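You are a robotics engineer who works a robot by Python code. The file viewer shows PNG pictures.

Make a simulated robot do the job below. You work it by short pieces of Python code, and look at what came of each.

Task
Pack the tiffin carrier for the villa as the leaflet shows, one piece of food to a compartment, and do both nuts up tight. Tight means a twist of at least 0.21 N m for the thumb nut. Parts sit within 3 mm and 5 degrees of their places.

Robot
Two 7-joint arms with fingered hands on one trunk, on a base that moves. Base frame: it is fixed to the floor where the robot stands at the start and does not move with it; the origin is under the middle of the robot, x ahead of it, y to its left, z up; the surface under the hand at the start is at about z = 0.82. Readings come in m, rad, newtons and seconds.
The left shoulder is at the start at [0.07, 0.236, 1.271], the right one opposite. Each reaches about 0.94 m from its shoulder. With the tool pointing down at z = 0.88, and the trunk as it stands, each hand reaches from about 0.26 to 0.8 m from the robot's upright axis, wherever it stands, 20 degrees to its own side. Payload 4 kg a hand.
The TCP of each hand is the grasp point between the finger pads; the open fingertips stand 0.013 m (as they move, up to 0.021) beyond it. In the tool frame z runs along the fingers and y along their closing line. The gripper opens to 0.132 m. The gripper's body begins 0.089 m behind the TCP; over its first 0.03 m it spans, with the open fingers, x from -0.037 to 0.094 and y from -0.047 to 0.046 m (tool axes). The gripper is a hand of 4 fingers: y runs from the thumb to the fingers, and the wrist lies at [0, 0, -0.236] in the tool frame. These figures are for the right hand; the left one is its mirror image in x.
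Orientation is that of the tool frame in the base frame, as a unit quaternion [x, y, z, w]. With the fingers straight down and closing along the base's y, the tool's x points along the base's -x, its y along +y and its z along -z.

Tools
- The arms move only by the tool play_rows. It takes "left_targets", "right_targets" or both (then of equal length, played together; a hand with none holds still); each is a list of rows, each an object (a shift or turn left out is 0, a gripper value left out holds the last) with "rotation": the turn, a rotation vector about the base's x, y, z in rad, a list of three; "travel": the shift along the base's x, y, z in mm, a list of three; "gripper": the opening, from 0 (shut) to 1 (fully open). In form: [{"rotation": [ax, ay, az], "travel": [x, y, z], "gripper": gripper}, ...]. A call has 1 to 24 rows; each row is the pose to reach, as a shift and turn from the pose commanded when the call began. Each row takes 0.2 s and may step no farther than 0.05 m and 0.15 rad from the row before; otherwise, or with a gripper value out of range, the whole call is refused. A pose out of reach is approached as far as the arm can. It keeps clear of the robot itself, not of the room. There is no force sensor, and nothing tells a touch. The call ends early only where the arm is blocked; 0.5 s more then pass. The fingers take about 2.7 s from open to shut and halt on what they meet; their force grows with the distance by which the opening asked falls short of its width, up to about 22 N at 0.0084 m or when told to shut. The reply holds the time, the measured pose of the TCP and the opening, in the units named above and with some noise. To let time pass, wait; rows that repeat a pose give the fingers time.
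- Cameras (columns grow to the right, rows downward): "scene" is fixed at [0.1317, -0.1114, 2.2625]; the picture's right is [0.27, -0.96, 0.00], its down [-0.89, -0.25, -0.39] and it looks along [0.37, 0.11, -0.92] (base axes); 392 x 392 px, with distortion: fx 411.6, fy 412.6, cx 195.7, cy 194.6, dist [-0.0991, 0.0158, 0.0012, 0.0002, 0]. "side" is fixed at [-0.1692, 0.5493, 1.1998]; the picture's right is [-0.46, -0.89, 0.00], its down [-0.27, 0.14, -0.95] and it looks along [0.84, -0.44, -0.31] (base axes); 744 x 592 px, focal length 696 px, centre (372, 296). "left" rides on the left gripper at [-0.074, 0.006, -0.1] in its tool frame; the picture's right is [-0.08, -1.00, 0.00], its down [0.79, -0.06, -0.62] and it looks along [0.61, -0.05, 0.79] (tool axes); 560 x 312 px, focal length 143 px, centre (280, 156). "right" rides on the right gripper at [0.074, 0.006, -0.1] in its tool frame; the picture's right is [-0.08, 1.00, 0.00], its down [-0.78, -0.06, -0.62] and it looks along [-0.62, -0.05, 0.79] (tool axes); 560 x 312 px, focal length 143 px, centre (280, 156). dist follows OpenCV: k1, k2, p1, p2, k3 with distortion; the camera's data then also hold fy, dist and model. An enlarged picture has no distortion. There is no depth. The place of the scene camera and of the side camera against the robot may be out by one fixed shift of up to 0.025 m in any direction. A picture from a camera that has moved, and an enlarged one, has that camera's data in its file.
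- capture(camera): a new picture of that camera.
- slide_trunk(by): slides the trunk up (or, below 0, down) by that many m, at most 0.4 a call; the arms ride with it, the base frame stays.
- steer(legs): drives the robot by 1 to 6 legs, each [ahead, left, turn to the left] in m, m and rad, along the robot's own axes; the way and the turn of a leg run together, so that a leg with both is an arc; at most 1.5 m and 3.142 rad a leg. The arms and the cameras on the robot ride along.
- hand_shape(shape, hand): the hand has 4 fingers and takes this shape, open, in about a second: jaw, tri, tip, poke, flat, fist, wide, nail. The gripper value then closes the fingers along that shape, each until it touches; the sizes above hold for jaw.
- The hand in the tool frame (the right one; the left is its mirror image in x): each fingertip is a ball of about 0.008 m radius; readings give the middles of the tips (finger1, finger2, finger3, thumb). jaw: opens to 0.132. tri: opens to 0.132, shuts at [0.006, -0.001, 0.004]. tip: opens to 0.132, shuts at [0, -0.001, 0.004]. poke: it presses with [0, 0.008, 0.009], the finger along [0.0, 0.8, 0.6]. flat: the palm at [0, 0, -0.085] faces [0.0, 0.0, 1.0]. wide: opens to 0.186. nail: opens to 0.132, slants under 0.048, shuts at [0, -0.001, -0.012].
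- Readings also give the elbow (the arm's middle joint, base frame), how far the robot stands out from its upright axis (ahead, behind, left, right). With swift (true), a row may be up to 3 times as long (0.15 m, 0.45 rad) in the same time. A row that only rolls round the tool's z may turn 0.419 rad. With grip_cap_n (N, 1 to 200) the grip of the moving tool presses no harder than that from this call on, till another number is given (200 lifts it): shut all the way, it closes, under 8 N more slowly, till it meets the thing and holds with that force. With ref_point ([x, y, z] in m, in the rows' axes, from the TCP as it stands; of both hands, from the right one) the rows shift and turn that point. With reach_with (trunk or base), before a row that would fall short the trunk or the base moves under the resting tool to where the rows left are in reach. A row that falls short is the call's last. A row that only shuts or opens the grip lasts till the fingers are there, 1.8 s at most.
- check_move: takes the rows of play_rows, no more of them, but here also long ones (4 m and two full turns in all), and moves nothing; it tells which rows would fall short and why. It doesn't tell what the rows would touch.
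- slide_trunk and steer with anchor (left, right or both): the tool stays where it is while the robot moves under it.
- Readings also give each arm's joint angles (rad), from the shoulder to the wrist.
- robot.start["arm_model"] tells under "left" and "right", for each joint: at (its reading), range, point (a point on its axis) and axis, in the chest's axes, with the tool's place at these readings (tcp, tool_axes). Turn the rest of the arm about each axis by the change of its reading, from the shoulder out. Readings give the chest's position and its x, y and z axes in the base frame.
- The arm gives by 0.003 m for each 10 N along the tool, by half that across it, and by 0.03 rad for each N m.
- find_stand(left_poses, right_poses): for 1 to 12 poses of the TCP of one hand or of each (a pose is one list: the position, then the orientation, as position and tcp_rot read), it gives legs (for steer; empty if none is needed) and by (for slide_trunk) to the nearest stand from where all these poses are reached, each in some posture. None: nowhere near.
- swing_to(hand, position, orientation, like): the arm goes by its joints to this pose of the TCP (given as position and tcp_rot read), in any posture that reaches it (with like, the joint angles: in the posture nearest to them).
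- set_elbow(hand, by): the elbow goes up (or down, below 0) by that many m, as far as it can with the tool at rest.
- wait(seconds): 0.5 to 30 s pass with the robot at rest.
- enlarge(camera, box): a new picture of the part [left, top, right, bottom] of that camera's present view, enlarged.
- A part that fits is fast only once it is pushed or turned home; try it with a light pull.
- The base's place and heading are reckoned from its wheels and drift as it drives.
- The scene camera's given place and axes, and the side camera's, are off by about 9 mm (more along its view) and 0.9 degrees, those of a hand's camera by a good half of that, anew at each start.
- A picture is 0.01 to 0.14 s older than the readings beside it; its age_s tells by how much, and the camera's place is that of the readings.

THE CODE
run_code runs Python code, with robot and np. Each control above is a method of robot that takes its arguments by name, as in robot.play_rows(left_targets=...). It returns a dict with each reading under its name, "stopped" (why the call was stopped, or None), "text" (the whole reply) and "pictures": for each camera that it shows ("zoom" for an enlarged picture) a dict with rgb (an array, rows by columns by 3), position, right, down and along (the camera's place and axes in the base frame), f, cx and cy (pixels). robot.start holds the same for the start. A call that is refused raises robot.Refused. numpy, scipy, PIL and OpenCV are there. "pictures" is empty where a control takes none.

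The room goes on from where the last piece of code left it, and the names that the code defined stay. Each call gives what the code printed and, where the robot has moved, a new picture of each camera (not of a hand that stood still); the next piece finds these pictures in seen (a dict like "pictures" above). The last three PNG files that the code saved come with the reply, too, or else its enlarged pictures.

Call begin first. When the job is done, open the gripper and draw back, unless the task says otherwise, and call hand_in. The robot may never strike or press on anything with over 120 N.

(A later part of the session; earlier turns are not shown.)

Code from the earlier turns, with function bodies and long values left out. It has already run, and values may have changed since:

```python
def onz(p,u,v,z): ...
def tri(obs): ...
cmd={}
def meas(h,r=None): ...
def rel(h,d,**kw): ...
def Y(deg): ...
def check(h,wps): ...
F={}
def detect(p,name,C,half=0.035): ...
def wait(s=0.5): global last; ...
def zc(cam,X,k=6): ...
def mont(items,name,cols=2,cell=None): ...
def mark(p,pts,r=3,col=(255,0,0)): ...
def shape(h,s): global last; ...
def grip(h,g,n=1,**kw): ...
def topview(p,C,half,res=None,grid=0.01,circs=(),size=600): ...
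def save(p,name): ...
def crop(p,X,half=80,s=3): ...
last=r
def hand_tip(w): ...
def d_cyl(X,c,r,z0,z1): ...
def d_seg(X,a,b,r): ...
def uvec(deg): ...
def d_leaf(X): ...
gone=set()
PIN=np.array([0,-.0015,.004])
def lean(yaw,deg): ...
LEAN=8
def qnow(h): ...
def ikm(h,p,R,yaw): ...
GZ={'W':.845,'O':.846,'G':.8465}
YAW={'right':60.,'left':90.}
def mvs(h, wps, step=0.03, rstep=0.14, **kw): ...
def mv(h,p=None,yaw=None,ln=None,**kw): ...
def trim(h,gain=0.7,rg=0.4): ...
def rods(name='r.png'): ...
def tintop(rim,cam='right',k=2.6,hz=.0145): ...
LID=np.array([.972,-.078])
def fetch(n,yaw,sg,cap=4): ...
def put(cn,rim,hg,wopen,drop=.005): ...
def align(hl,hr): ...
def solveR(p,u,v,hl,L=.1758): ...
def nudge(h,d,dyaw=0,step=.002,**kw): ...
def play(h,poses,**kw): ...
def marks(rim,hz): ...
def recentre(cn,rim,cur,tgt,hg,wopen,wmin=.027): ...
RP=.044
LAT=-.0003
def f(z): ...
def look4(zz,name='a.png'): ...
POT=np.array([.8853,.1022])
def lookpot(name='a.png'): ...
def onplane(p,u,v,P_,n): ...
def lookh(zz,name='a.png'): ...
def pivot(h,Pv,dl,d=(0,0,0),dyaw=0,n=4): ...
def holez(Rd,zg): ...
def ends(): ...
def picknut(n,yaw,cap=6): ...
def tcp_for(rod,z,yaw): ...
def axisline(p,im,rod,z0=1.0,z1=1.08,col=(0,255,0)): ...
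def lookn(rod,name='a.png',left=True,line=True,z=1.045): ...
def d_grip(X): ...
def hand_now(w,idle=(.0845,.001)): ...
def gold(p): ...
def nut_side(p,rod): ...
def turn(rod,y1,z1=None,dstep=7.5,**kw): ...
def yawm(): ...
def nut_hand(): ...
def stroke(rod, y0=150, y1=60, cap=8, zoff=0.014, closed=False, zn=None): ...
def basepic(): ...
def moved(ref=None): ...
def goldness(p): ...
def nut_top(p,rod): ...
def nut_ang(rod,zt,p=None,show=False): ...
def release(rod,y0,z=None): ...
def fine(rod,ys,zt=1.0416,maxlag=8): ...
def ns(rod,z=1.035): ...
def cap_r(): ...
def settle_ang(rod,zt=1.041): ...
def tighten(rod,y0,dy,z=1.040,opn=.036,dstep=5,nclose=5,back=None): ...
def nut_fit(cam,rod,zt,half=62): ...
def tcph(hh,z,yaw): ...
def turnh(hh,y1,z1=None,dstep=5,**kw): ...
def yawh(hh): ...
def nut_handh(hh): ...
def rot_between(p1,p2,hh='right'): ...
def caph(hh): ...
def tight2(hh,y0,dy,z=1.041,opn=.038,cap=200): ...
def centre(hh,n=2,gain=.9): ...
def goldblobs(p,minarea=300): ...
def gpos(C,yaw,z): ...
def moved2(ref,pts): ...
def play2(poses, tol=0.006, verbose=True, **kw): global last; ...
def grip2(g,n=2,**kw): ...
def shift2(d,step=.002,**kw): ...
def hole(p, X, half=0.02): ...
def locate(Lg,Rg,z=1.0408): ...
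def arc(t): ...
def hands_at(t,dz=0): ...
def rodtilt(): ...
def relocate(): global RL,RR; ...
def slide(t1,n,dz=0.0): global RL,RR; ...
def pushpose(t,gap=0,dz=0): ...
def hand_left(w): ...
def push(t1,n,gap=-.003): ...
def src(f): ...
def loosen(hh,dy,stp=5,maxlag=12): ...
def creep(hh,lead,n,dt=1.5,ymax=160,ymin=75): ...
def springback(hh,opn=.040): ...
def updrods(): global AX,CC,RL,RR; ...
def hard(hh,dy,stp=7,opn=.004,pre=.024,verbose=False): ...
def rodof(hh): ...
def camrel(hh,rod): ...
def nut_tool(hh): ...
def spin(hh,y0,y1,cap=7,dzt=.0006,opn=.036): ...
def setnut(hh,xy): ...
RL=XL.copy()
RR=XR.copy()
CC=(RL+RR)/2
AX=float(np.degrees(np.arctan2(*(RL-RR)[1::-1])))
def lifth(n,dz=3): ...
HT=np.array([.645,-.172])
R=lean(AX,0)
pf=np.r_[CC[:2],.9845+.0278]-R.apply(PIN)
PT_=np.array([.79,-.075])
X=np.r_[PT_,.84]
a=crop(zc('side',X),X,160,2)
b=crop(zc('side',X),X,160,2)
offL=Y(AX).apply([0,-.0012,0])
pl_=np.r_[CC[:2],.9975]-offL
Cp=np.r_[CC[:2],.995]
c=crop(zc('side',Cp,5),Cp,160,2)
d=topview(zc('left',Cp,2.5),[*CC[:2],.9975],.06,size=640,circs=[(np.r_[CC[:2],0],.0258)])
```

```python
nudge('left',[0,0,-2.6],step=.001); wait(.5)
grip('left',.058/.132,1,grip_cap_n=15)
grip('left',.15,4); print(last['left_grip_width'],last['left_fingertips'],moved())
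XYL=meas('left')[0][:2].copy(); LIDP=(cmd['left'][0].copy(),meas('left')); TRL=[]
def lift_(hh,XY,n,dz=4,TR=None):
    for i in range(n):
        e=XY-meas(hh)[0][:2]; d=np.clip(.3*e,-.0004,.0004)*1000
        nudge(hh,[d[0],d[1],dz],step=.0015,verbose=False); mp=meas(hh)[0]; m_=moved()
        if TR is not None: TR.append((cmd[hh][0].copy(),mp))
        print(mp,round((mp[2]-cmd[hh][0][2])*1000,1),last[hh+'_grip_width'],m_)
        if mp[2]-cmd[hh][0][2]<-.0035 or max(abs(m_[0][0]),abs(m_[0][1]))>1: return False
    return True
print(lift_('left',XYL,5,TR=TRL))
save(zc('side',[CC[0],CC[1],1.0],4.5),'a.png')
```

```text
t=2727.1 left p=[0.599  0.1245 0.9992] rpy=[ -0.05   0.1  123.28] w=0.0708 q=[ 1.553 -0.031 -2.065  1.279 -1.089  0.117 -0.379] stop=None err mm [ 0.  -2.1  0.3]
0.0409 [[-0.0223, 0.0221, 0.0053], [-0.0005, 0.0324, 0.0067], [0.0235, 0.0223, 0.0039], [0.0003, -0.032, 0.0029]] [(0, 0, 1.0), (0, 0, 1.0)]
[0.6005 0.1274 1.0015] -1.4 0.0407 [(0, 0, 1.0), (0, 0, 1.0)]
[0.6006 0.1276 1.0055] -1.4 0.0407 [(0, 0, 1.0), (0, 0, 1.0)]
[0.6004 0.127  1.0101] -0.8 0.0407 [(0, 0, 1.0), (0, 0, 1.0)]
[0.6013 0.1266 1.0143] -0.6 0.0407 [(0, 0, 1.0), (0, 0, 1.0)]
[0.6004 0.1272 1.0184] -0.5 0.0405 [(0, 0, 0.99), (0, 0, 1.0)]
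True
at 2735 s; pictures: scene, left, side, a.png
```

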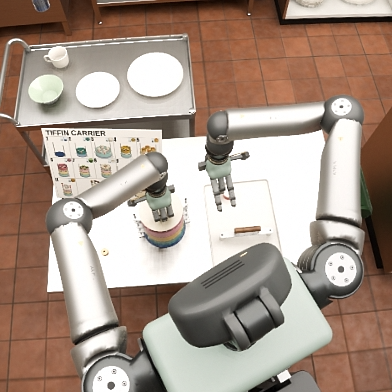

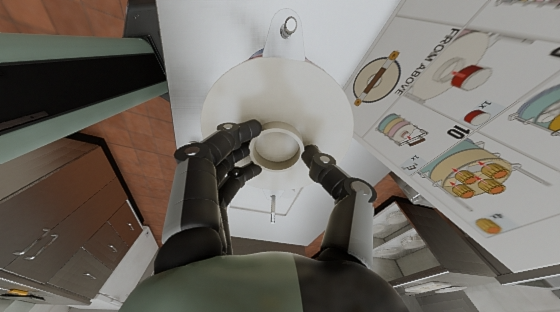

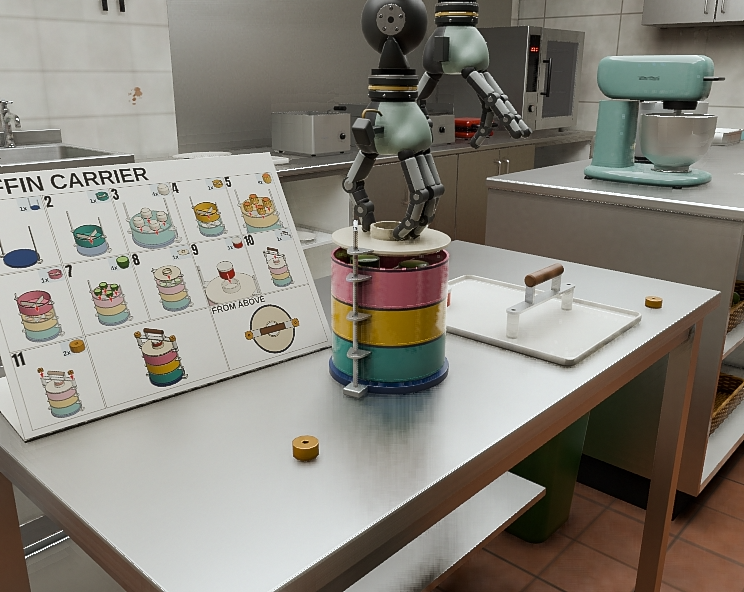

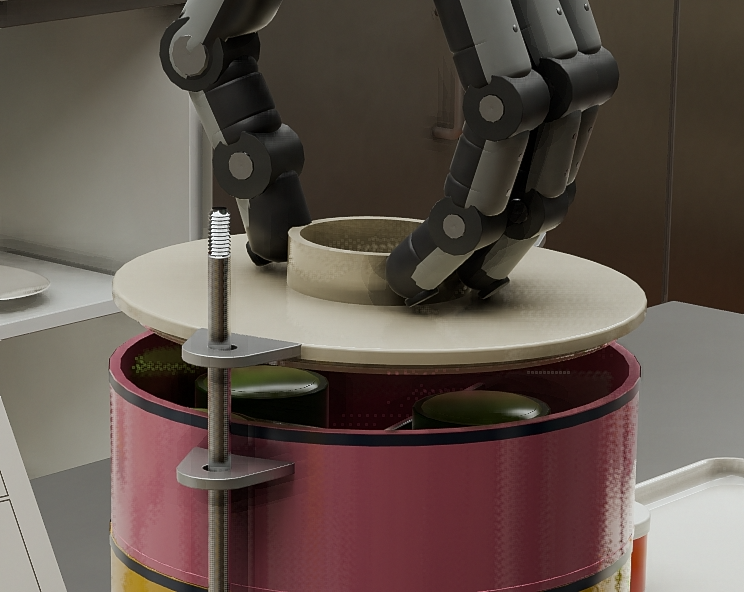

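```python
ok=lift_('left',XYL,11,TR=TRL); print(ok); wait(.5)
if ok:
    def look4b(zz,hh,name='a.png'):
        A=[RL[0],RL[1],zz];B=[RR[0],RR[1],zz]
        d={'s':crop(zc('side',A),A),'t':crop(zc('side',B),B),'l':crop(zc('left',A,6),A),'r':crop(zc('right',B,6),B)}
        mont([mark(d['s'],[RL]),mark(d['t'],[RR]),mark(d['l'],[RL]),mark(d['r'],[RR])],name,2); return d
    LREF=look4b(1.045,'left','b.png'); LPOSE=(cmd['left'][0].copy(),meas('left'))
    mv('left',[*cmd['left'][0][:2],1.10],step=.008,verbose=False)
    mvs('left',[([.50,.27,1.11],None,None),([.42,.38,1.11],None,None)],step=.02)
    mv('right',[.76,-.14,1.11],100)
    RIM=.9805
    save(tintop(RIM,'scene',5,.0145),'a.png')
```

```text
[0.6006 0.1272 1.0219] -1.0 0.0403 [(0, 0, 0.99), (1, 1, 1.0)]
[0.6009 0.1272 1.0261] -0.8 0.0405 [(0, 0, 0.99), (1, 1, 1.0)]
[0.6004 0.1269 1.0306] -0.3 0.0405 [(0, 0, 0.99), (1, 1, 1.0)]
[0.5999 0.1282 1.0354] 0.5 0.0405 [(0, 0, 0.99), (1, 1, 1.0)]
[0.6007 0.1268 1.0375] -1.4 0.0405 [(0, 0, 0.99), (1, 1, 1.0)]
[0.601  0.1255 1.0411] -1.8 0.0404 [(0, 0, 0.99), (1, 1, 1.0)]
[0.5995 0.1261 1.0464] -0.5 0.0404 [(0, 0, 0.99), (1, 1, 1.0)]
[0.6003 0.1285 1.0506] -0.3 0.0404 [(0, 0, 0.99), (1, 1, 1.0)]
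[0.6014 0.1269 1.0549] 0.0 0.0404 [(0, 0, 0.99), (1, 1, 1.0)]
[0.5987 0.1252 1.0585] -0.4 0.0404 [(0, 0, 0.99), (1, 1, 1.0)]
[0.6015 0.1251 1.0631] 0.2 0.0403 [(0, 0, 0.99), (1, 1, 1.0)]
True
t=2751.2 left p=[0.4199 0.3802 1.1105] rpy=[  0.05   0.16 123.28] w=0.0404 q=[ 1.857  0.682 -2.147  1.613 -1.168  0.202 -0.815] stop=None err mm [-0.1  0.2  0.5]
t=2752.8 right p=[ 0.7586 -0.141   1.1105] rpy=[ -0.18  -0.15 100.14] w=0.0576 q=[ 1.843  1.051 -2.046  1.946 -1.297  0.035 -0.145] stop=None err mm [-1.4 -1.   0.5]
at 2753 s; pictures: scene, right, left, side, b.png, a.png
```

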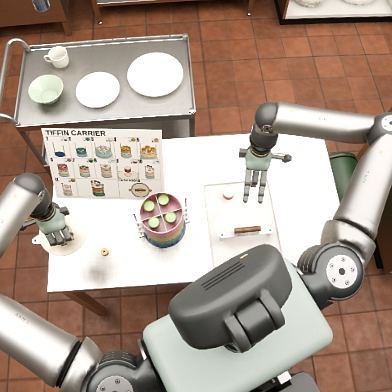

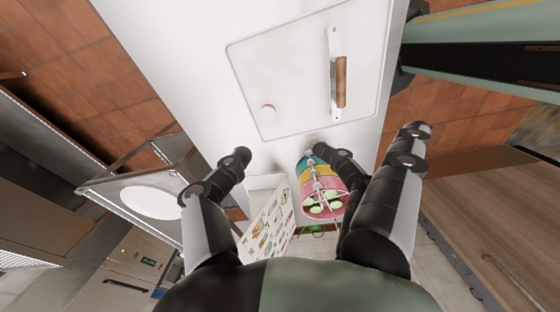

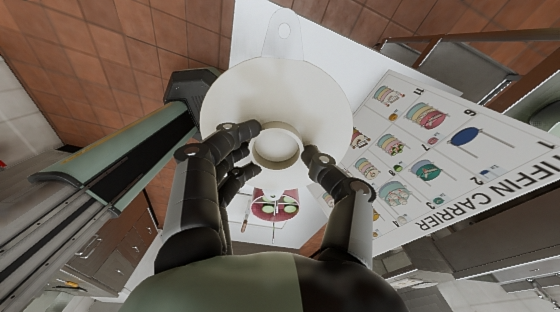

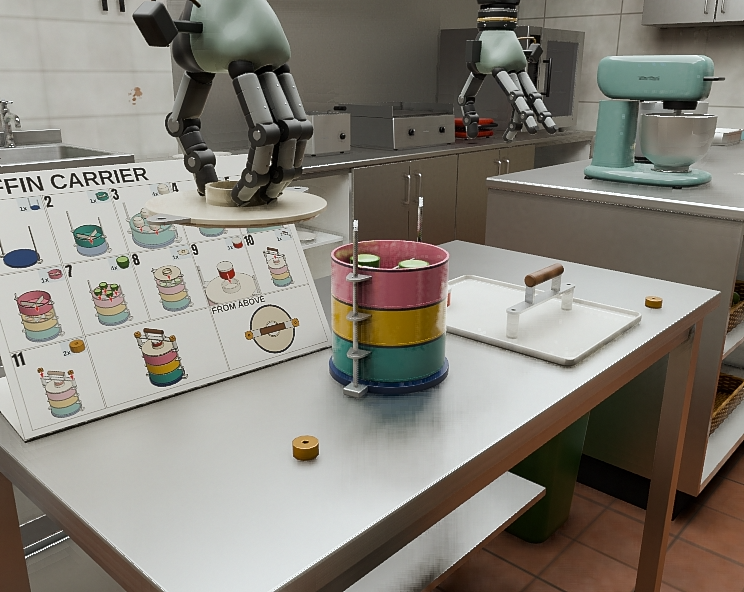

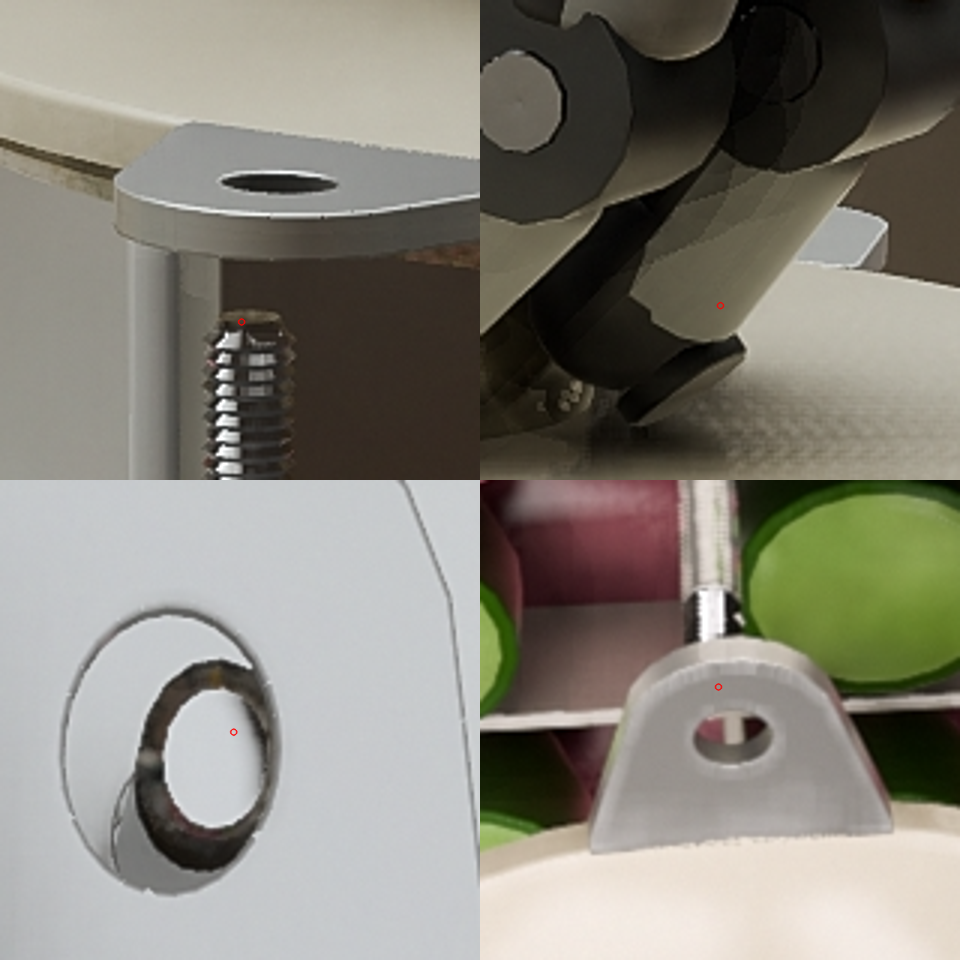

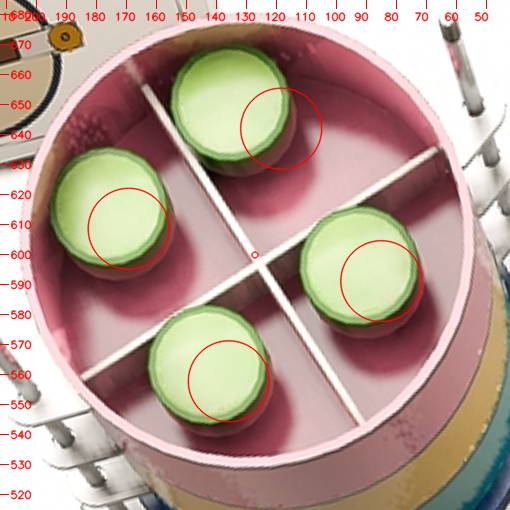

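```python
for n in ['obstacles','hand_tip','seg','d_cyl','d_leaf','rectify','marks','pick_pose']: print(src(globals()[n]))
print(gone,GZ,RP,LAT,LEAN,PIN,LID,POT)
mv('right',[.70,-.03,1.11],AX); mv('right',[*(CC[:2]-.03*uvec(AX+180)[:2]*-1),1.11],AX); wait(.5)
pr=zc('right',np.r_[CC[:2],RIM-.0145],2.6)
save(topview(pr,np.r_[CC[:2],RIM-.0145],.085,size=850,circs=[(np.r_[CC[:2],0]+uvec(AX+45+90*i)*.043,.0135) for i in range(4)]),'a.png')
```

```text
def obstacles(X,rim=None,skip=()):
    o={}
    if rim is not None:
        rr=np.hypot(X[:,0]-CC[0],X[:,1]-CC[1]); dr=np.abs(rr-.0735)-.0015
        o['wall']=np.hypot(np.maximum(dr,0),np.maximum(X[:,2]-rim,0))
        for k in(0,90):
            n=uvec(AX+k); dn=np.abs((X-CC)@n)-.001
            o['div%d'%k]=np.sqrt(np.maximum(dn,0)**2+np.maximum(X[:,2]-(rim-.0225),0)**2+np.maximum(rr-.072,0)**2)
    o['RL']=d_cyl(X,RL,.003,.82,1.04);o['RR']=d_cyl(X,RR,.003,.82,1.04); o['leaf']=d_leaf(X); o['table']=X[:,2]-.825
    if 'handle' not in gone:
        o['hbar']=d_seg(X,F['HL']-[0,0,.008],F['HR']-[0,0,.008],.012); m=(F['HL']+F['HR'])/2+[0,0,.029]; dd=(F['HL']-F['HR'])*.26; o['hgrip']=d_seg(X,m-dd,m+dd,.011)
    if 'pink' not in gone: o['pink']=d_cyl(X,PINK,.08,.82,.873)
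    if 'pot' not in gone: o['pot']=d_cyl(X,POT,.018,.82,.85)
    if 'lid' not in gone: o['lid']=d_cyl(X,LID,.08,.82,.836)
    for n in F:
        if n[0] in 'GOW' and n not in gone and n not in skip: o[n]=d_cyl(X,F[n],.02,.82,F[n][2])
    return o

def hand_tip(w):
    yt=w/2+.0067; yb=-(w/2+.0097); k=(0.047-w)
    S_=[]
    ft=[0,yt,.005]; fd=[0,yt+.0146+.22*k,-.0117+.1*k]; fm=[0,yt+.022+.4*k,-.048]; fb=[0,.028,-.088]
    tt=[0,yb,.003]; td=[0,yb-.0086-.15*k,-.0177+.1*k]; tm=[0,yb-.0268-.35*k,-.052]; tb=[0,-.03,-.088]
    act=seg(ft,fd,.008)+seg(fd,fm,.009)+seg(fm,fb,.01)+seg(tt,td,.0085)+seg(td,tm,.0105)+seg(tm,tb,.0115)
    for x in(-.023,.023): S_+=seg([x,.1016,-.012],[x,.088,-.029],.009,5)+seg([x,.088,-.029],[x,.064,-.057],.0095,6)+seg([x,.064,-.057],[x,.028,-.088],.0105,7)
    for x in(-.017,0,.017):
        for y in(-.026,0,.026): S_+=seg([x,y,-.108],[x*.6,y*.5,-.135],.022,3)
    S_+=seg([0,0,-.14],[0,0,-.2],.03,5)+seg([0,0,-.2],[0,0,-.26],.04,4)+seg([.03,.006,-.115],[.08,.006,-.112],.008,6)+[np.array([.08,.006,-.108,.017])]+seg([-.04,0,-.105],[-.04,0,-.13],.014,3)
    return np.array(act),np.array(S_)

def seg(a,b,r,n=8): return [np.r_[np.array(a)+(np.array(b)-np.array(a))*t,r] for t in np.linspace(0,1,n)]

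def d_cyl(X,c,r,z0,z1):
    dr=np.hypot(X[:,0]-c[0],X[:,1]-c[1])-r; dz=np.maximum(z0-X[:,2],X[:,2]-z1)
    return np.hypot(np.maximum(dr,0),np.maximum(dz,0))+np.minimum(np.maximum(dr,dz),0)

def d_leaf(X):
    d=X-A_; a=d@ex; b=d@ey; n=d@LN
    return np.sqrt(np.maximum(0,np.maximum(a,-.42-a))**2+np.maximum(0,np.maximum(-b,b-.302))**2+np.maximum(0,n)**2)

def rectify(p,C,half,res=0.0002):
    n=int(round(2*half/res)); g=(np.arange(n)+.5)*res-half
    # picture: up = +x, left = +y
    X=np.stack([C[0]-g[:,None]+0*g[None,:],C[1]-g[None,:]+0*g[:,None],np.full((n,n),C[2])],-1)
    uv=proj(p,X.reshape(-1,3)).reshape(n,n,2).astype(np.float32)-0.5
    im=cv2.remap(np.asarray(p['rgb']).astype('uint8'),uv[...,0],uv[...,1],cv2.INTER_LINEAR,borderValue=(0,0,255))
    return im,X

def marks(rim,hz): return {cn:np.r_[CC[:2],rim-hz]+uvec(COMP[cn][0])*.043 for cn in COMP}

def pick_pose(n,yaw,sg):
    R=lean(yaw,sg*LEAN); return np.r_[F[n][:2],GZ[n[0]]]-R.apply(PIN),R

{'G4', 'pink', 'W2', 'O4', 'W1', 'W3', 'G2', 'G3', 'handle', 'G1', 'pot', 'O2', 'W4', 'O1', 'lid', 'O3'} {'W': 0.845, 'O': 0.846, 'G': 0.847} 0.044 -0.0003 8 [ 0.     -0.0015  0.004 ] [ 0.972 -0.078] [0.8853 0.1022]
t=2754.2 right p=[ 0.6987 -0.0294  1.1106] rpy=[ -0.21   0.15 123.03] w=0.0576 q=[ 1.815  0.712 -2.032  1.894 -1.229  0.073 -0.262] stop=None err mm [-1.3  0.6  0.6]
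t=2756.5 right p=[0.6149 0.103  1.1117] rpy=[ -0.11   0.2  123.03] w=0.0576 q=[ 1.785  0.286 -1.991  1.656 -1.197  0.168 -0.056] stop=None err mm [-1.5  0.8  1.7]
at 2757 s; pictures: scene, right, side, a.png
```

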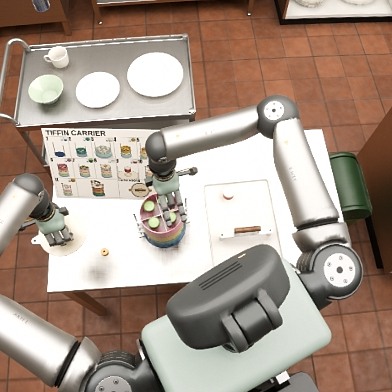

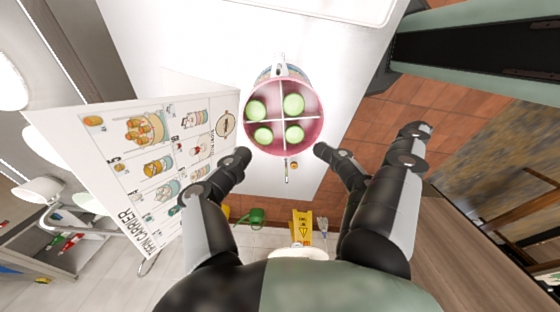

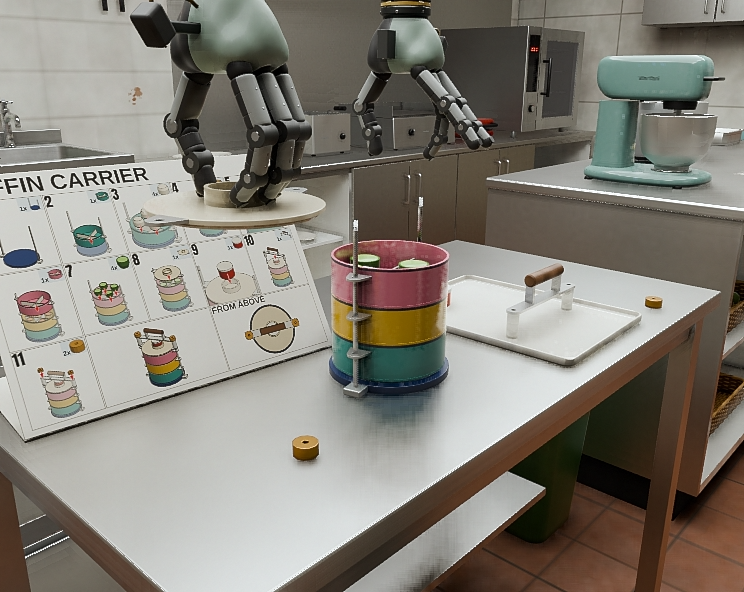

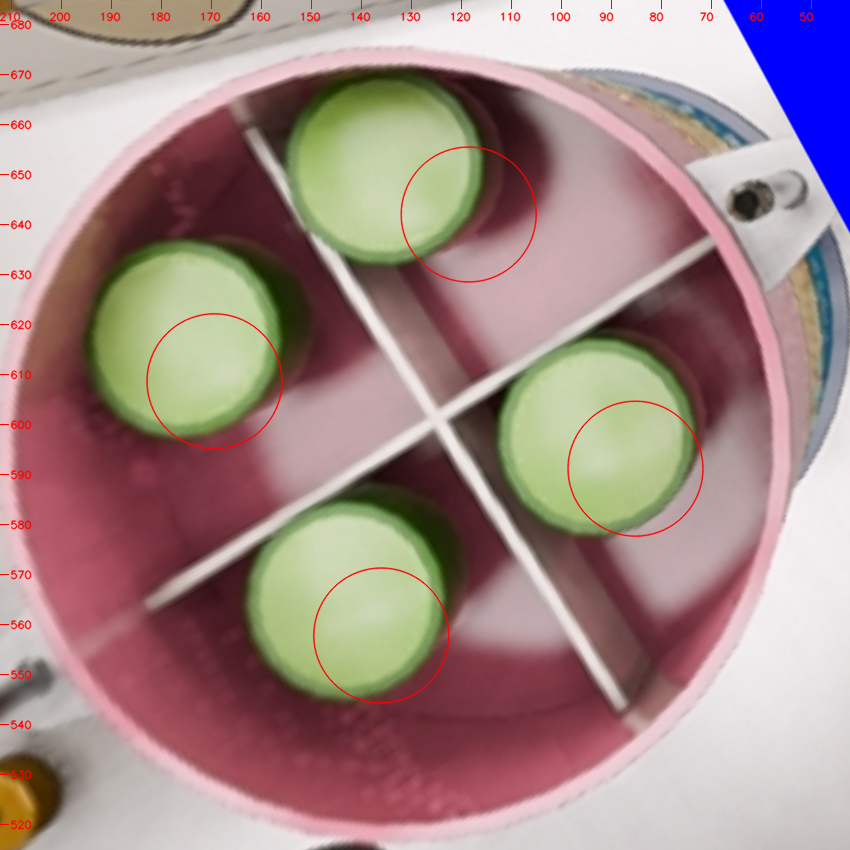

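```python
F['HL']=np.r_[HT+.088*uvec(111)[:2],.866]; F['HR']=np.r_[HT-.088*uvec(111)[:2],.866]
HTOP={'G':.030,'O':.033,'W':.032}; RAD={'G':.0195,'O':.0175,'W':.019}
INTIN={}; ONTRAY={}
TO=np.array([.495,-.095]); TU=uvec(20)[:2]; TV=uvec(-70)[:2]
def obst2(X,rim,skip=()):
    o={}
    rr=np.hypot(X[:,0]-CC[0],X[:,1]-CC[1]); dr=np.abs(rr-.0735)-.0015
    o['wall']=np.hypot(np.maximum(dr,0),np.maximum(X[:,2]-rim,0))
    for k in(0,90):
        n=uvec(AX+k); dn=np.abs((X-CC)@n)-.001
        o['div%d'%k]=np.sqrt(np.maximum(dn,0)**2+np.maximum(X[:,2]-(rim-.0225),0)**2+np.maximum(rr-.072,0)**2)
    o['RL']=d_cyl(X,RL,.003,.82,1.04);o['RR']=d_cyl(X,RR,.003,.82,1.04); o['leaf']=d_leaf(X)
    for k in(0,180): o['ear%d'%k]=d_cyl(X,CC+uvec(AX+k)*.084,.014,.82,rim-.006)
    o['hbar']=d_seg(X,F['HL']-[0,0,.008],F['HR']-[0,0,.008],.014); m=(F['HL']+F['HR'])/2+[0,0,.033]; dd=(F['HL']-F['HR'])*.26; o['hgrip']=d_seg(X,m-dd,m+dd,.012)
    o['hl']=d_cyl(X,F['HL'],.011,.82,.866); o['hr']=d_cyl(X,F['HR'],.011,.82,.866)
    o['pot']=d_cyl(X,PT_,.0235,.82,.856)
    for D_ in (INTIN,ONTRAY):
        for n,P in D_.items():
            if n not in skip: o[n]=d_cyl(X,P,RAD[n[0]],P[2]-.03,P[2])
    return o
def clear2(p,R,w,rim,skip=(),top=3):
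    act,S_=hand_now(w); S_=np.vstack([act,S_]); X=np.array(p)+R.apply(S_[:,:3]); o=obst2(X,rim,skip)
    return sorted([(round(float((o[k]-S_[:,3]).min())*1000,1),k) for k in o])[:top]
def tinopts(n,rim,depths=(.008,.006,.004,.002),w=.046,best=3):
    P=INTIN[n]; out={}
    for dep in depths:
        L=[]
        for yaw in range(-30,271,5):
            for ln in (-24,-18,-12,-8,0,8,12,18,24):
                R=lean(yaw,ln); p=P-[0,0,dep]-R.apply(PIN); c=clear2(p,R,w,rim,(n,),2); L.append((c[0][0]-abs(ln)*.03,yaw,ln,c))
        L.sort(key=lambda t:-t[0]); out[dep]=L[:best]; print(n,dep,[(l[1],l[2],l[3]) for l in L[:best]])
    return out
zt=RIM-.0145
INTIN.update({'Gc':np.array([.6515,.135,zt]),'Gb':np.array([.617,.1755,zt]),'Ga':np.array([.565,.143,zt]),'Gd':np.array([.5975,.0925,zt])})
for n in INTIN:
    ps=zc('scene',INTIN[n]); pr=zc('right',INTIN[n],4); d1,_=detect(pr,'G',INTIN[n],.025); d2,_=detect(ps,'G',INTIN[n],.025)
    if d1 and d2: X,e=tri([(pr,*d1[0]),(ps,*d2[0])]); print(n,X,np.round(np.array(e)*1000,1))
    print('   ',[None if not d_ else np.round((onz(p_,*d_[0],zt)-INTIN[n])*1000,1) for p_,d_ in((pr,d1),(ps,d2))])
OPT={n:tinopts(n,RIM) for n in INTIN}
```

```text
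[None, None]
    [None, None]
Ga [0.5645 0.1436 0.9641] [0.1 0.1]
    [array([ 0.2, -0.1,  0. ]), array([-1.2,  0.1,  0. ])]
    [array([0.1, 0.5, 0. ]), None]
Gc 0.008 [(240, 0, [(-4.2, 'Gb'), (-4.0, 'wall')]), (240, 8, [(-4.0, 'wall'), (-3.4, 'div0')]), (240, 12, [(-4.0, 'wall'), (-3.4, 'div0')])]
Gc 0.006 [(10, -12, [(-3.2, 'wall'), (-2.1, 'div0')]), (245, 0, [(-3.7, 'div0'), (-3.0, 'wall')]), (270, 0, [(-3.7, 'div0'), (0.1, 'wall')])]
Gc 0.004 [(270, 0, [(-2.3, 'div0'), (0.1, 'wall')]), (270, 8, [(-2.2, 'div0'), (0.1, 'wall')]), (270, 12, [(-2.2, 'div0'), (0.1, 'wall')])]
Gc 0.002 [(270, 0, [(-0.6, 'div0'), (0.1, 'wall')]), (270, 8, [(-0.5, 'div0'), (0.1, 'wall')]), (270, 12, [(-0.5, 'div0'), (0.1, 'wall')])]
Gb 0.008 [(-20, 0, [(-0.6, 'wall'), (2.8, 'div0')]), (-25, 0, [(-0.7, 'wall'), (4.2, 'div90')]), (-15, 0, [(-0.7, 'wall'), (0.8, 'div0')])]
Gb 0.006 [(-20, 0, [(-0.6, 'wall'), (3.2, 'div0')]), (-25, 0, [(-0.7, 'wall'), (5.0, 'div90')]), (-15, 0, [(-0.7, 'wall'), (1.2, 'div0')])]
Gb 0.004 [(-20, 0, [(-0.6, 'wall'), (3.9, 'div0')]), (-25, 0, [(-0.7, 'wall'), (5.6, 'div90')]), (-15, 0, [(-0.7, 'wall'), (2.0, 'div0')])]
Gb 0.002 [(-20, 0, [(-0.6, 'wall'), (4.8, 'div0')]), (-25, 0, [(-0.7, 'wall'), (6.4, 'div90')]), (-15, 0, [(-0.7, 'wall'), (3.1, 'div0')])]
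Ga 0.008 [(145, -12, [(-1.0, 'div90'), (-0.7, 'wall')]), (145, -8, [(-1.4, 'wall'), (-1.0, 'div90')]), (145, -18, [(-1.5, 'wall'), (-0.9, 'div90')])]
Ga 0.006 [(145, -18, [(-0.4, 'div90'), (-0.2, 'wall')]), (145, -12, [(-0.7, 'wall'), (-0.5, 'div90')]), (150, 0, [(-1.5, 'div90'), (-0.6, 'wall')])]
Ga 0.004 [(145, -18, [(0.3, 'RR'), (0.4, 'wall')]), (150, 0, [(-0.5, 'div90'), (-0.3, 'wall')]), (150, -8, [(-0.4, 'div90'), (1.0, 'wall')])]
Ga 0.002 [(150, -8, [(0.9, 'div90'), (1.5, 'wall')]), (150, -12, [(0.9, 'div90'), (0.9, 'wall')]), (150, 0, [(0.2, 'wall'), (0.9, 'div90')])]
Gd 0.008 [(105, 24, [(-0.8, 'div90'), (-0.5, 'wall')]), (105, 18, [(-1.2, 'wall'), (-0.8, 'div90')]), (100, 0, [(-2.0, 'wall'), (-1.9, 'div90')])]
Gd 0.006 [(105, 24, [(-0.4, 'wall'), (-0.3, 'div90')]), (100, 8, [(-1.3, 'div90'), (-0.6, 'wall')]), (100, 12, [(-1.2, 'div90'), (0.1, 'wall')])]
Gd 0.004 [(100, 8, [(-0.3, 'wall'), (-0.2, 'div90')]), (100, 12, [(-0.2, 'div90'), (0.3, 'wall')]), (100, 18, [(-0.2, 'div90'), (1.1, 'wall')])]
Gd 0.002 [(100, 18, [(1.1, 'div90'), (1.3, 'wall')]), (95, 0, [(0.3, 'div90'), (1.1, 'wall')]), (100, 24, [(1.0, 'wall'), (1.1, 'div90')])]
at 2757 s; pictures: 6559_zoom.png, 6561_zoom.png, 6563_zoom.png
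```

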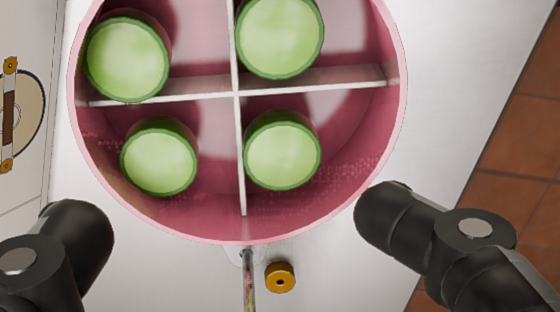

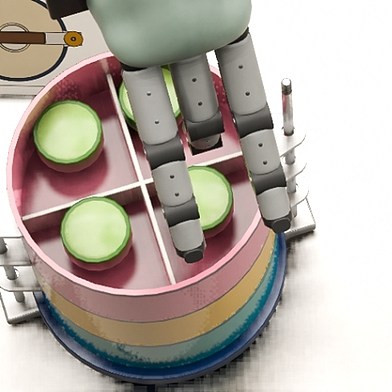

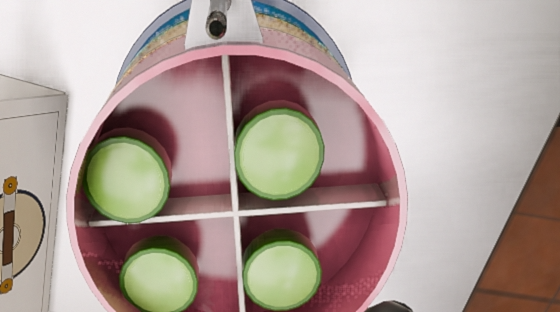

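```python
print([j['range'] for j in robot.start['arm_model']['right']['joints']] if 'joints' in robot.start['arm_model']['right'] else robot.start['arm_model']['right'])
def clear3(p,R,w,rim,skip=(),top=3):
    act,S_=hand_tip(w); o=obst2(np.array(p)+R.apply(act[:,:3]),rim,skip); o2=obst2(np.array(p)+R.apply(S_[:,:3]),rim,skip)
    return sorted([(round(float((o[k]-act[:,3]).min())*1000,1),k) for k in o]+[(round(float((o2[k]-S_[:,3]).min())*1000,1),'idle-'+k) for k in o2])[:top]
def tinopts(n,rim,depths=(.006,.004,.002),w=None,best=3,lns=(-30,-24,-18,-12,-6,0,6,12,18,24,30)):
    P=INTIN[n]; out={}; w=w or 2*RAD[n[0]]+.006
    for dep in depths:
        L=[]
        for yaw in range(-30,261,5):
            for ln in lns:
                R=lean(yaw,ln); p=P-[0,0,dep]-R.apply(PIN)
                tips=p+R.apply([[0,w/2+.0067,.005],[0,-w/2-.0097,.003]])
                if np.hypot(*(tips-CC)[:,:2].T).max()>.07: continue
                c=clear3(p,R,w,rim,(n,),2); c2=clear3(p,R,w-.009,rim,(n,),1); L.append((min(c[0][0],c2[0][0])-abs(ln)*.03,yaw,ln,c,c2))
        L.sort(key=lambda t:-t[0]); out[dep]=L[:best]; print(n,dep,[(l[1],l[2],l[3],l[4]) for l in L[:best]])
    return out
OPT={n:tinopts(n,RIM,best=2) for n in INTIN}
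```

```text
{'at': [-0.65293, 2.55342, 0.71873, 1.73974, -1.20882, 0.67073, 0.95138], 'range': [[-1.15192, 2.96706], [-0.40143, 2.56563], [-2.56563, 2.56563], [0.03491, 2.51327], [-1.46608, 1.46608], [-2.00713, 2.00713], [-3.00197, 3.00197]], 'point': [[0.0655, -0.1619, 0.0006], [0.0655, -0.2351, 0.0006], [0.1179, -0.293, 0.0696], [0.266, -0.4106, 0.2256], [0.4888, -0.2475, 0.1687], [0.5289, -0.2759, 0.1075], [0.5292, -0.2759, 0.0525]], 'axis': [[0.0, -1.0, 0.0003], [-0.7964, 0.0002, 0.6047], [0.5031, -0.5547, 0.6627], [-0.2719, 0.6263, 0.7306], [0.6338, -0.4548, 0.6257], [0.5809, 0.8139, 0.0031], [0.0061, -0.0005, -1.0]], 'slides': [False, False, False, False, False, False, False], 'tcp': [0.5303, -0.276, -0.1289], 'tool_axes': [[-1.0, 0.0004, -0.0061], [0.0004, 1.0, -0.0005], [0.0061, -0.0005, -1.0]], 'ax': [array([ 0.    , -1.    ,  0.0003]), array([-0.7964,  0.0002,  0.6047]), array([ 0.5031, -0.5547,  0.6627]), array([-0.2719,  0.6263,  0.7306]), array([ 0.6338, -0.4548,  0.6257]), array([0.5809, 0.8139, 0.0031]), array([ 0.0061, -0.0005, -1.    ])], 'pt': [array([ 0.0655, -0.1619,  0.0006]), array([ 0.0655, -0.2351,  0.0006]), array([ 0.1179, -0.293 ,  0.0696]), array([ 0.266 , -0.4106,  0.2256]), array([ 0.4888, -0.2475,  0.1687]), array([ 0.5289, -0.2759,  0.1075]), array([ 0.5292, -0.2759,  0.0525])]}
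Gc 0.006 [(190, 12, [(-4.9, 'wall'), (-2.3, 'div0')], [(-5.2, 'div0')]), (185, 6, [(-4.1, 'wall'), (-3.3, 'div0')], [(-5.5, 'div0')])]
Gc 0.004 [(185, 6, [(-3.5, 'wall'), (-1.9, 'div0')], [(-3.5, 'div0')]), (185, 12, [(-2.1, 'wall'), (-1.9, 'div0')], [(-3.5, 'div0')])]
Gc 0.002 [(185, 18, [(-0.5, 'wall'), (-0.3, 'div0')], [(-1.5, 'div0')]), (185, 12, [(-1.7, 'wall'), (-0.3, 'div0')], [(-1.5, 'div0')])]
Gb 0.006 [(250, 12, [(-3.2, 'div0'), (-2.9, 'wall')], [(-1.4, 'wall')]), (255, 30, [(-2.9, 'wall'), (-2.2, 'div0')], [(-1.5, 'Gc')])]
Gb 0.004 [(250, 18, [(-1.8, 'wall'), (-1.7, 'div0')], [(-0.6, 'Gc')]), (80, -24, [(-2.0, 'wall'), (-1.7, 'idle-wall')], [(-1.7, 'idle-wall')])]
Gb 0.002 [(250, 24, [(-1.0, 'Gc'), (-0.7, 'wall')], [(-0.2, 'Gc')]), (75, -30, [(-1.0, 'idle-wall'), (1.1, 'div0')], [(-1.0, 'idle-wall')])]
Ga 0.006 [(140, -6, [(-4.0, 'wall'), (-0.1, 'div90')], [(-3.9, 'div90')]), (140, -12, [(-2.9, 'wall'), (-0.1, 'div90')], [(-3.9, 'div90')])]
Ga 0.004 [(145, 0, [(-2.5, 'wall'), (0.0, 'div90')], [(-2.8, 'div90')]), (140, -12, [(-2.6, 'wall'), (0.8, 'div90')], [(-2.4, 'div90')])]
Ga 0.002 [(145, -6, [(-1.0, 'wall'), (1.4, 'div90')], [(-1.0, 'div90')]), (150, 0, [(0.4, 'wall'), (0.6, 'div90')], [(-1.3, 'div90')])]
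Gd 0.006 [(110, 12, [(-4.0, 'wall'), (-0.2, 'div90')], [(-4.0, 'div90')]), (105, 0, [(-3.9, 'wall'), (-0.9, 'div90')], [(-4.4, 'div90')])]
Gd 0.004 [(105, 6, [(-2.5, 'wall'), (0.1, 'div90')], [(-2.8, 'div90')]), (100, 0, [(-1.5, 'wall'), (-0.6, 'div90')], [(-3.1, 'div90')])]
Gd 0.002 [(100, 0, [(-0.9, 'wall'), (0.8, 'div90')], [(-1.2, 'div90')]), (100, 6, [(-0.0, 'wall'), (0.8, 'div90')], [(-1.2, 'div90')])]
at 2757 s; pictures: none, as the robot has not moved
```

```python
mv('right',[*CC[:2],1.10],verbose=False)
def shallow(n,rim,yaw,ln,dep=.002,w=None,tgt=None,go_on=True,lift=.002):
    h='right'; P=INTIN[n]; w=w or 2*RAD[n[0]]+.006; R=lean(yaw,ln); p=P-[0,0,dep]-R.apply(PIN)
    tgt=marks(rim,0)[n[1]] if tgt is None else tgt
    grip(h,w/.132,1,grip_cap_n=4)
    zs=1.085
    mv(h,np.r_[p[:2],max(zs,p[2]+.06)],yaw,ln,verbose=False)
    trim(h); mv(h,np.r_[p[:2],rim+.022],verbose=False,step=.015)
    trim(h,.5); mv(h,p+[0,0,.012],verbose=False,step=.008); wait(.5)
    trim(h,.5); mv(h,p,step=.002,tol=.006); wait(.5)
    a=crop(zc('side',P),P,160,2); b=zc('right',P,3.5)
    grip(h,.2,3,grip_cap_n=4); wd=last['right_grip_width']; print('held',wd,last['right_fingertips'])
    pics=[a,b]
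    if wd>2*RAD[n[0]]-.009:
        d=np.r_[(tgt-P)[:2],0]
        mv(h,p+[0,0,lift],verbose=False); mv(h,p+d+[0,0,lift],step=.003,verbose=False); mv(h,p+d+[0,0,.0003],verbose=False)
        print('moved, w',last['right_grip_width']); pics.append(zc('right',P+d,3.5)); INTIN[n]=P+d
    grip(h,w/.132,2)
    rel(h,[0,0,.03],step=.006,verbose=False); pics.append(zc('right',INTIN[n],3.5)); mv(h,np.r_[cmd[h][0][:2],zs],verbose=False)
    return pics
pics=shallow('Ga',RIM,148,-5)
mont(pics,'a.png',2)
```

```text
t=2765.3 right p=[0.5647 0.1414 0.9681] rpy=[  0.1   -4.98 148.28] w=0.0458 q=[ 1.531  0.11  -2.129  1.41  -0.93   0.086 -0.522] stop=None err mm [ 0.2 -0.1  0.1]
held 0.038 [[0.0229, 0.0968, -0.0081], [-0.0005, 0.0231, 0.0036], [-0.0227, 0.0969, -0.0083], [0.0002, -0.0295, 0.0039]]
moved, w 0.0364
at 2774 s; pictures: scene, right, side, a.png
```

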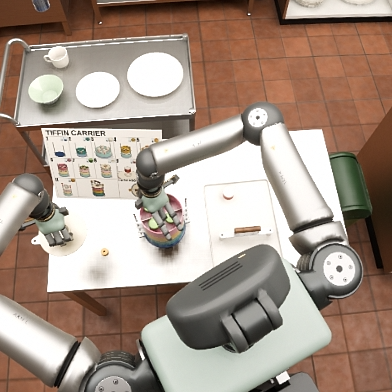

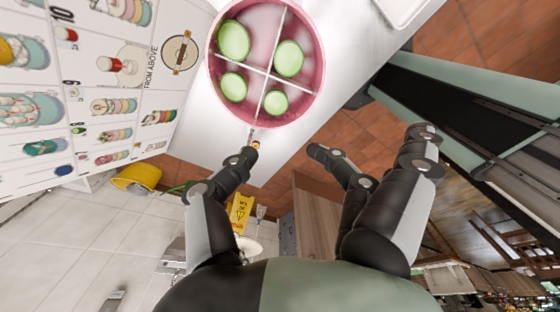

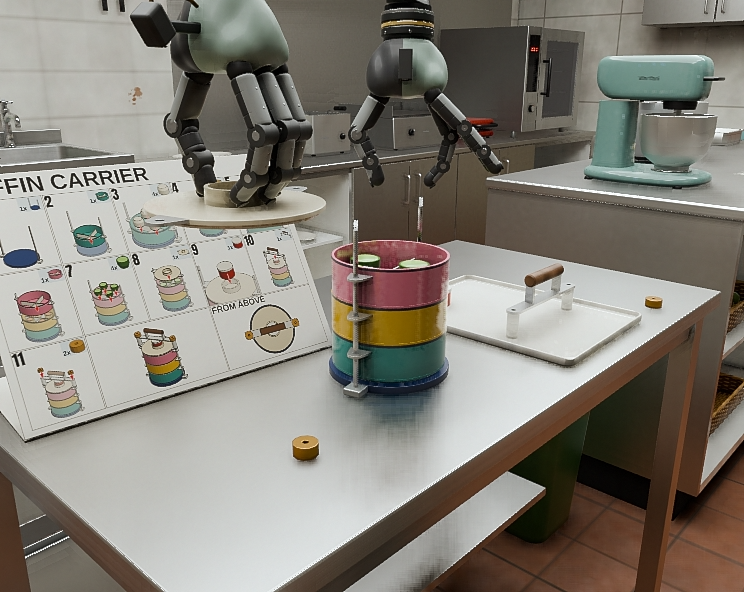

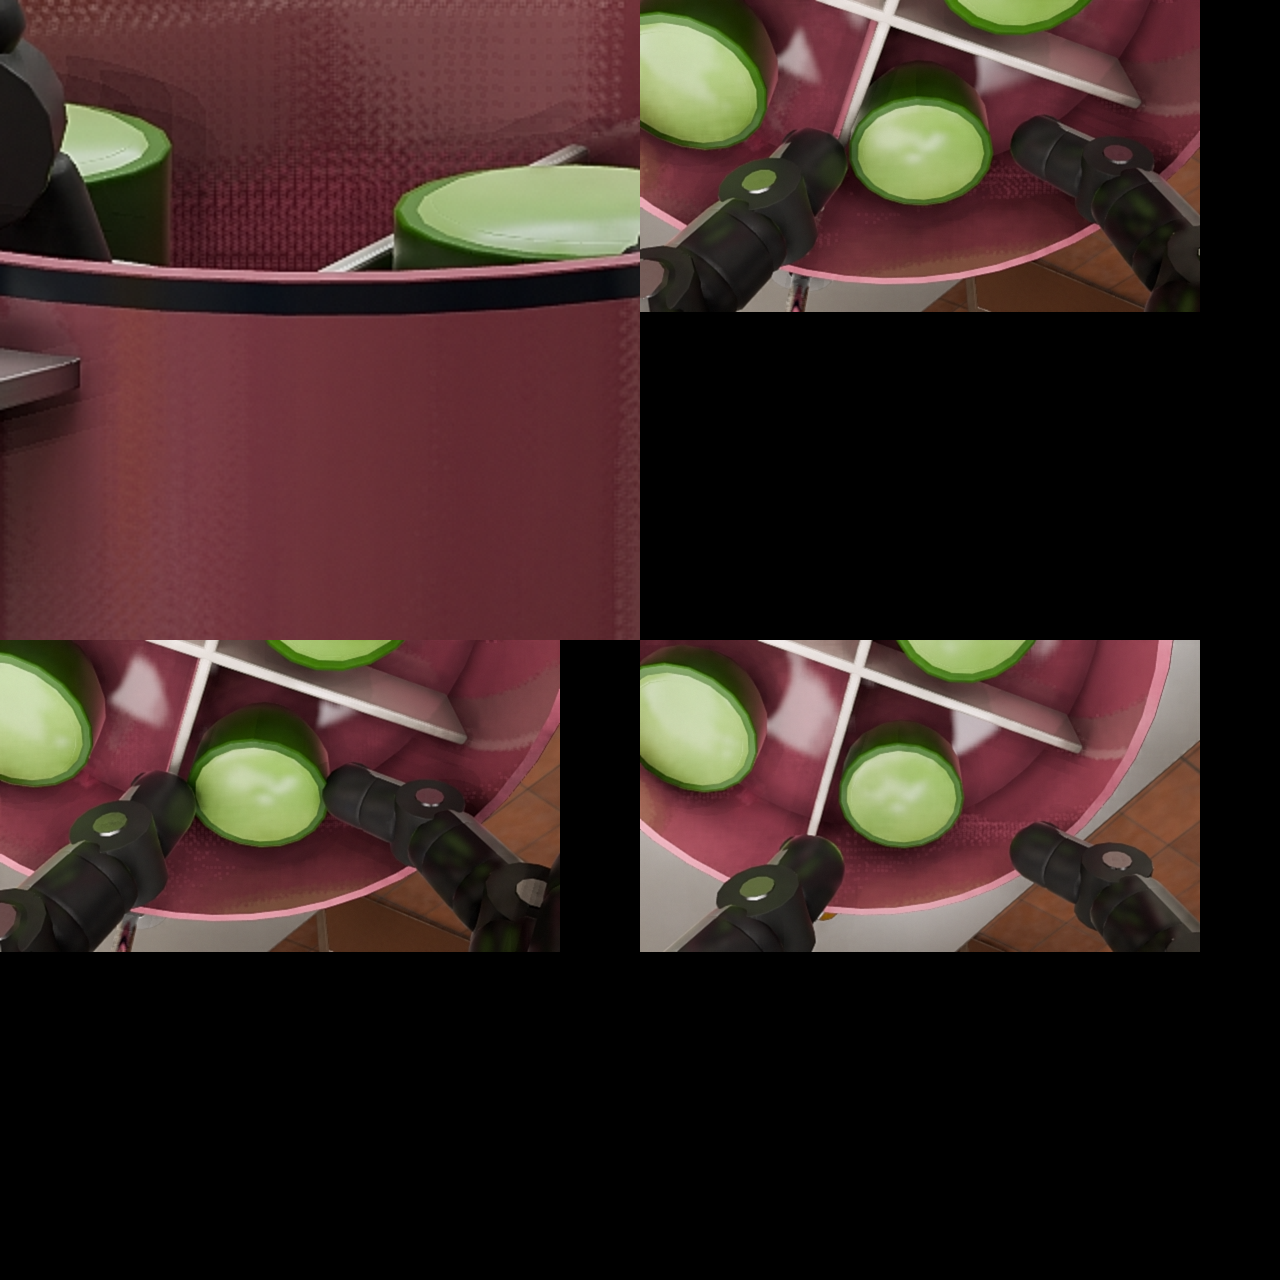

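```python
pics=[]
p_=shallow('Gd',RIM,100,4); pics+=p_[1:]
print(ikm('right',INTIN['Gc'],lean(185,16),185))
p_=shallow('Gc',RIM,185,16,dep=.0015); pics+=p_[1:]
tinopts('Gb',RIM,depths=(.002,),best=4)
mont(pics,'a.png',3)
```

```text
t=2781.8 right p=[0.5981 0.0924 0.9692] rpy=[ -0.14   3.92 100.06] w=0.0456 q=[ 1.536  0.15  -2.128  1.454 -1.07   0.044  0.307] stop=None err mm [ 2.1 -0.1  1.2]
held 0.0344 [[0.0235, 0.0934, -0.0049], [0.0, 0.0245, 0.005], [-0.0225, 0.0927, -0.0038], [-0.0002, -0.0271, 0.0047]]
moved, w 0.0343
(np.float64(0.34), array([ 1.4714,  0.0797, -2.0933,  1.3085, -1.1265, -0.2284, -1.2207]))
t=2798.1 right p=[0.6506 0.1337 0.9701] rpy=[   0.     15.89 -175.02] w=0.0447 q=[ 1.525  0.066 -2.159  1.358 -1.091 -0.185 -1.161] stop=None err mm [0.1 0.3 1.8]
held 0.0355 [[0.0231, 0.0969, -0.0076], [0.0001, 0.0234, 0.005], [-0.023, 0.0994, -0.0101], [0.0003, -0.0289, 0.0034]]
moved, w 0.0331
Gb 0.002 [(250, 30, [(-0.3, 'div0'), (0.3, 'wall')], [(1.7, 'div0')]), (250, 24, [(-0.7, 'wall'), (-0.4, 'div0')], [(0.8, 'wall')]), (75, -30, [(-1.0, 'idle-wall'), (1.1, 'div0')], [(-1.0, 'idle-wall')]), (245, 12, [(-1.6, 'div0'), (-1.6, 'wall')], [(-0.2, 'wall')])]
at 2807 s; pictures: scene, right, side, a.png
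```

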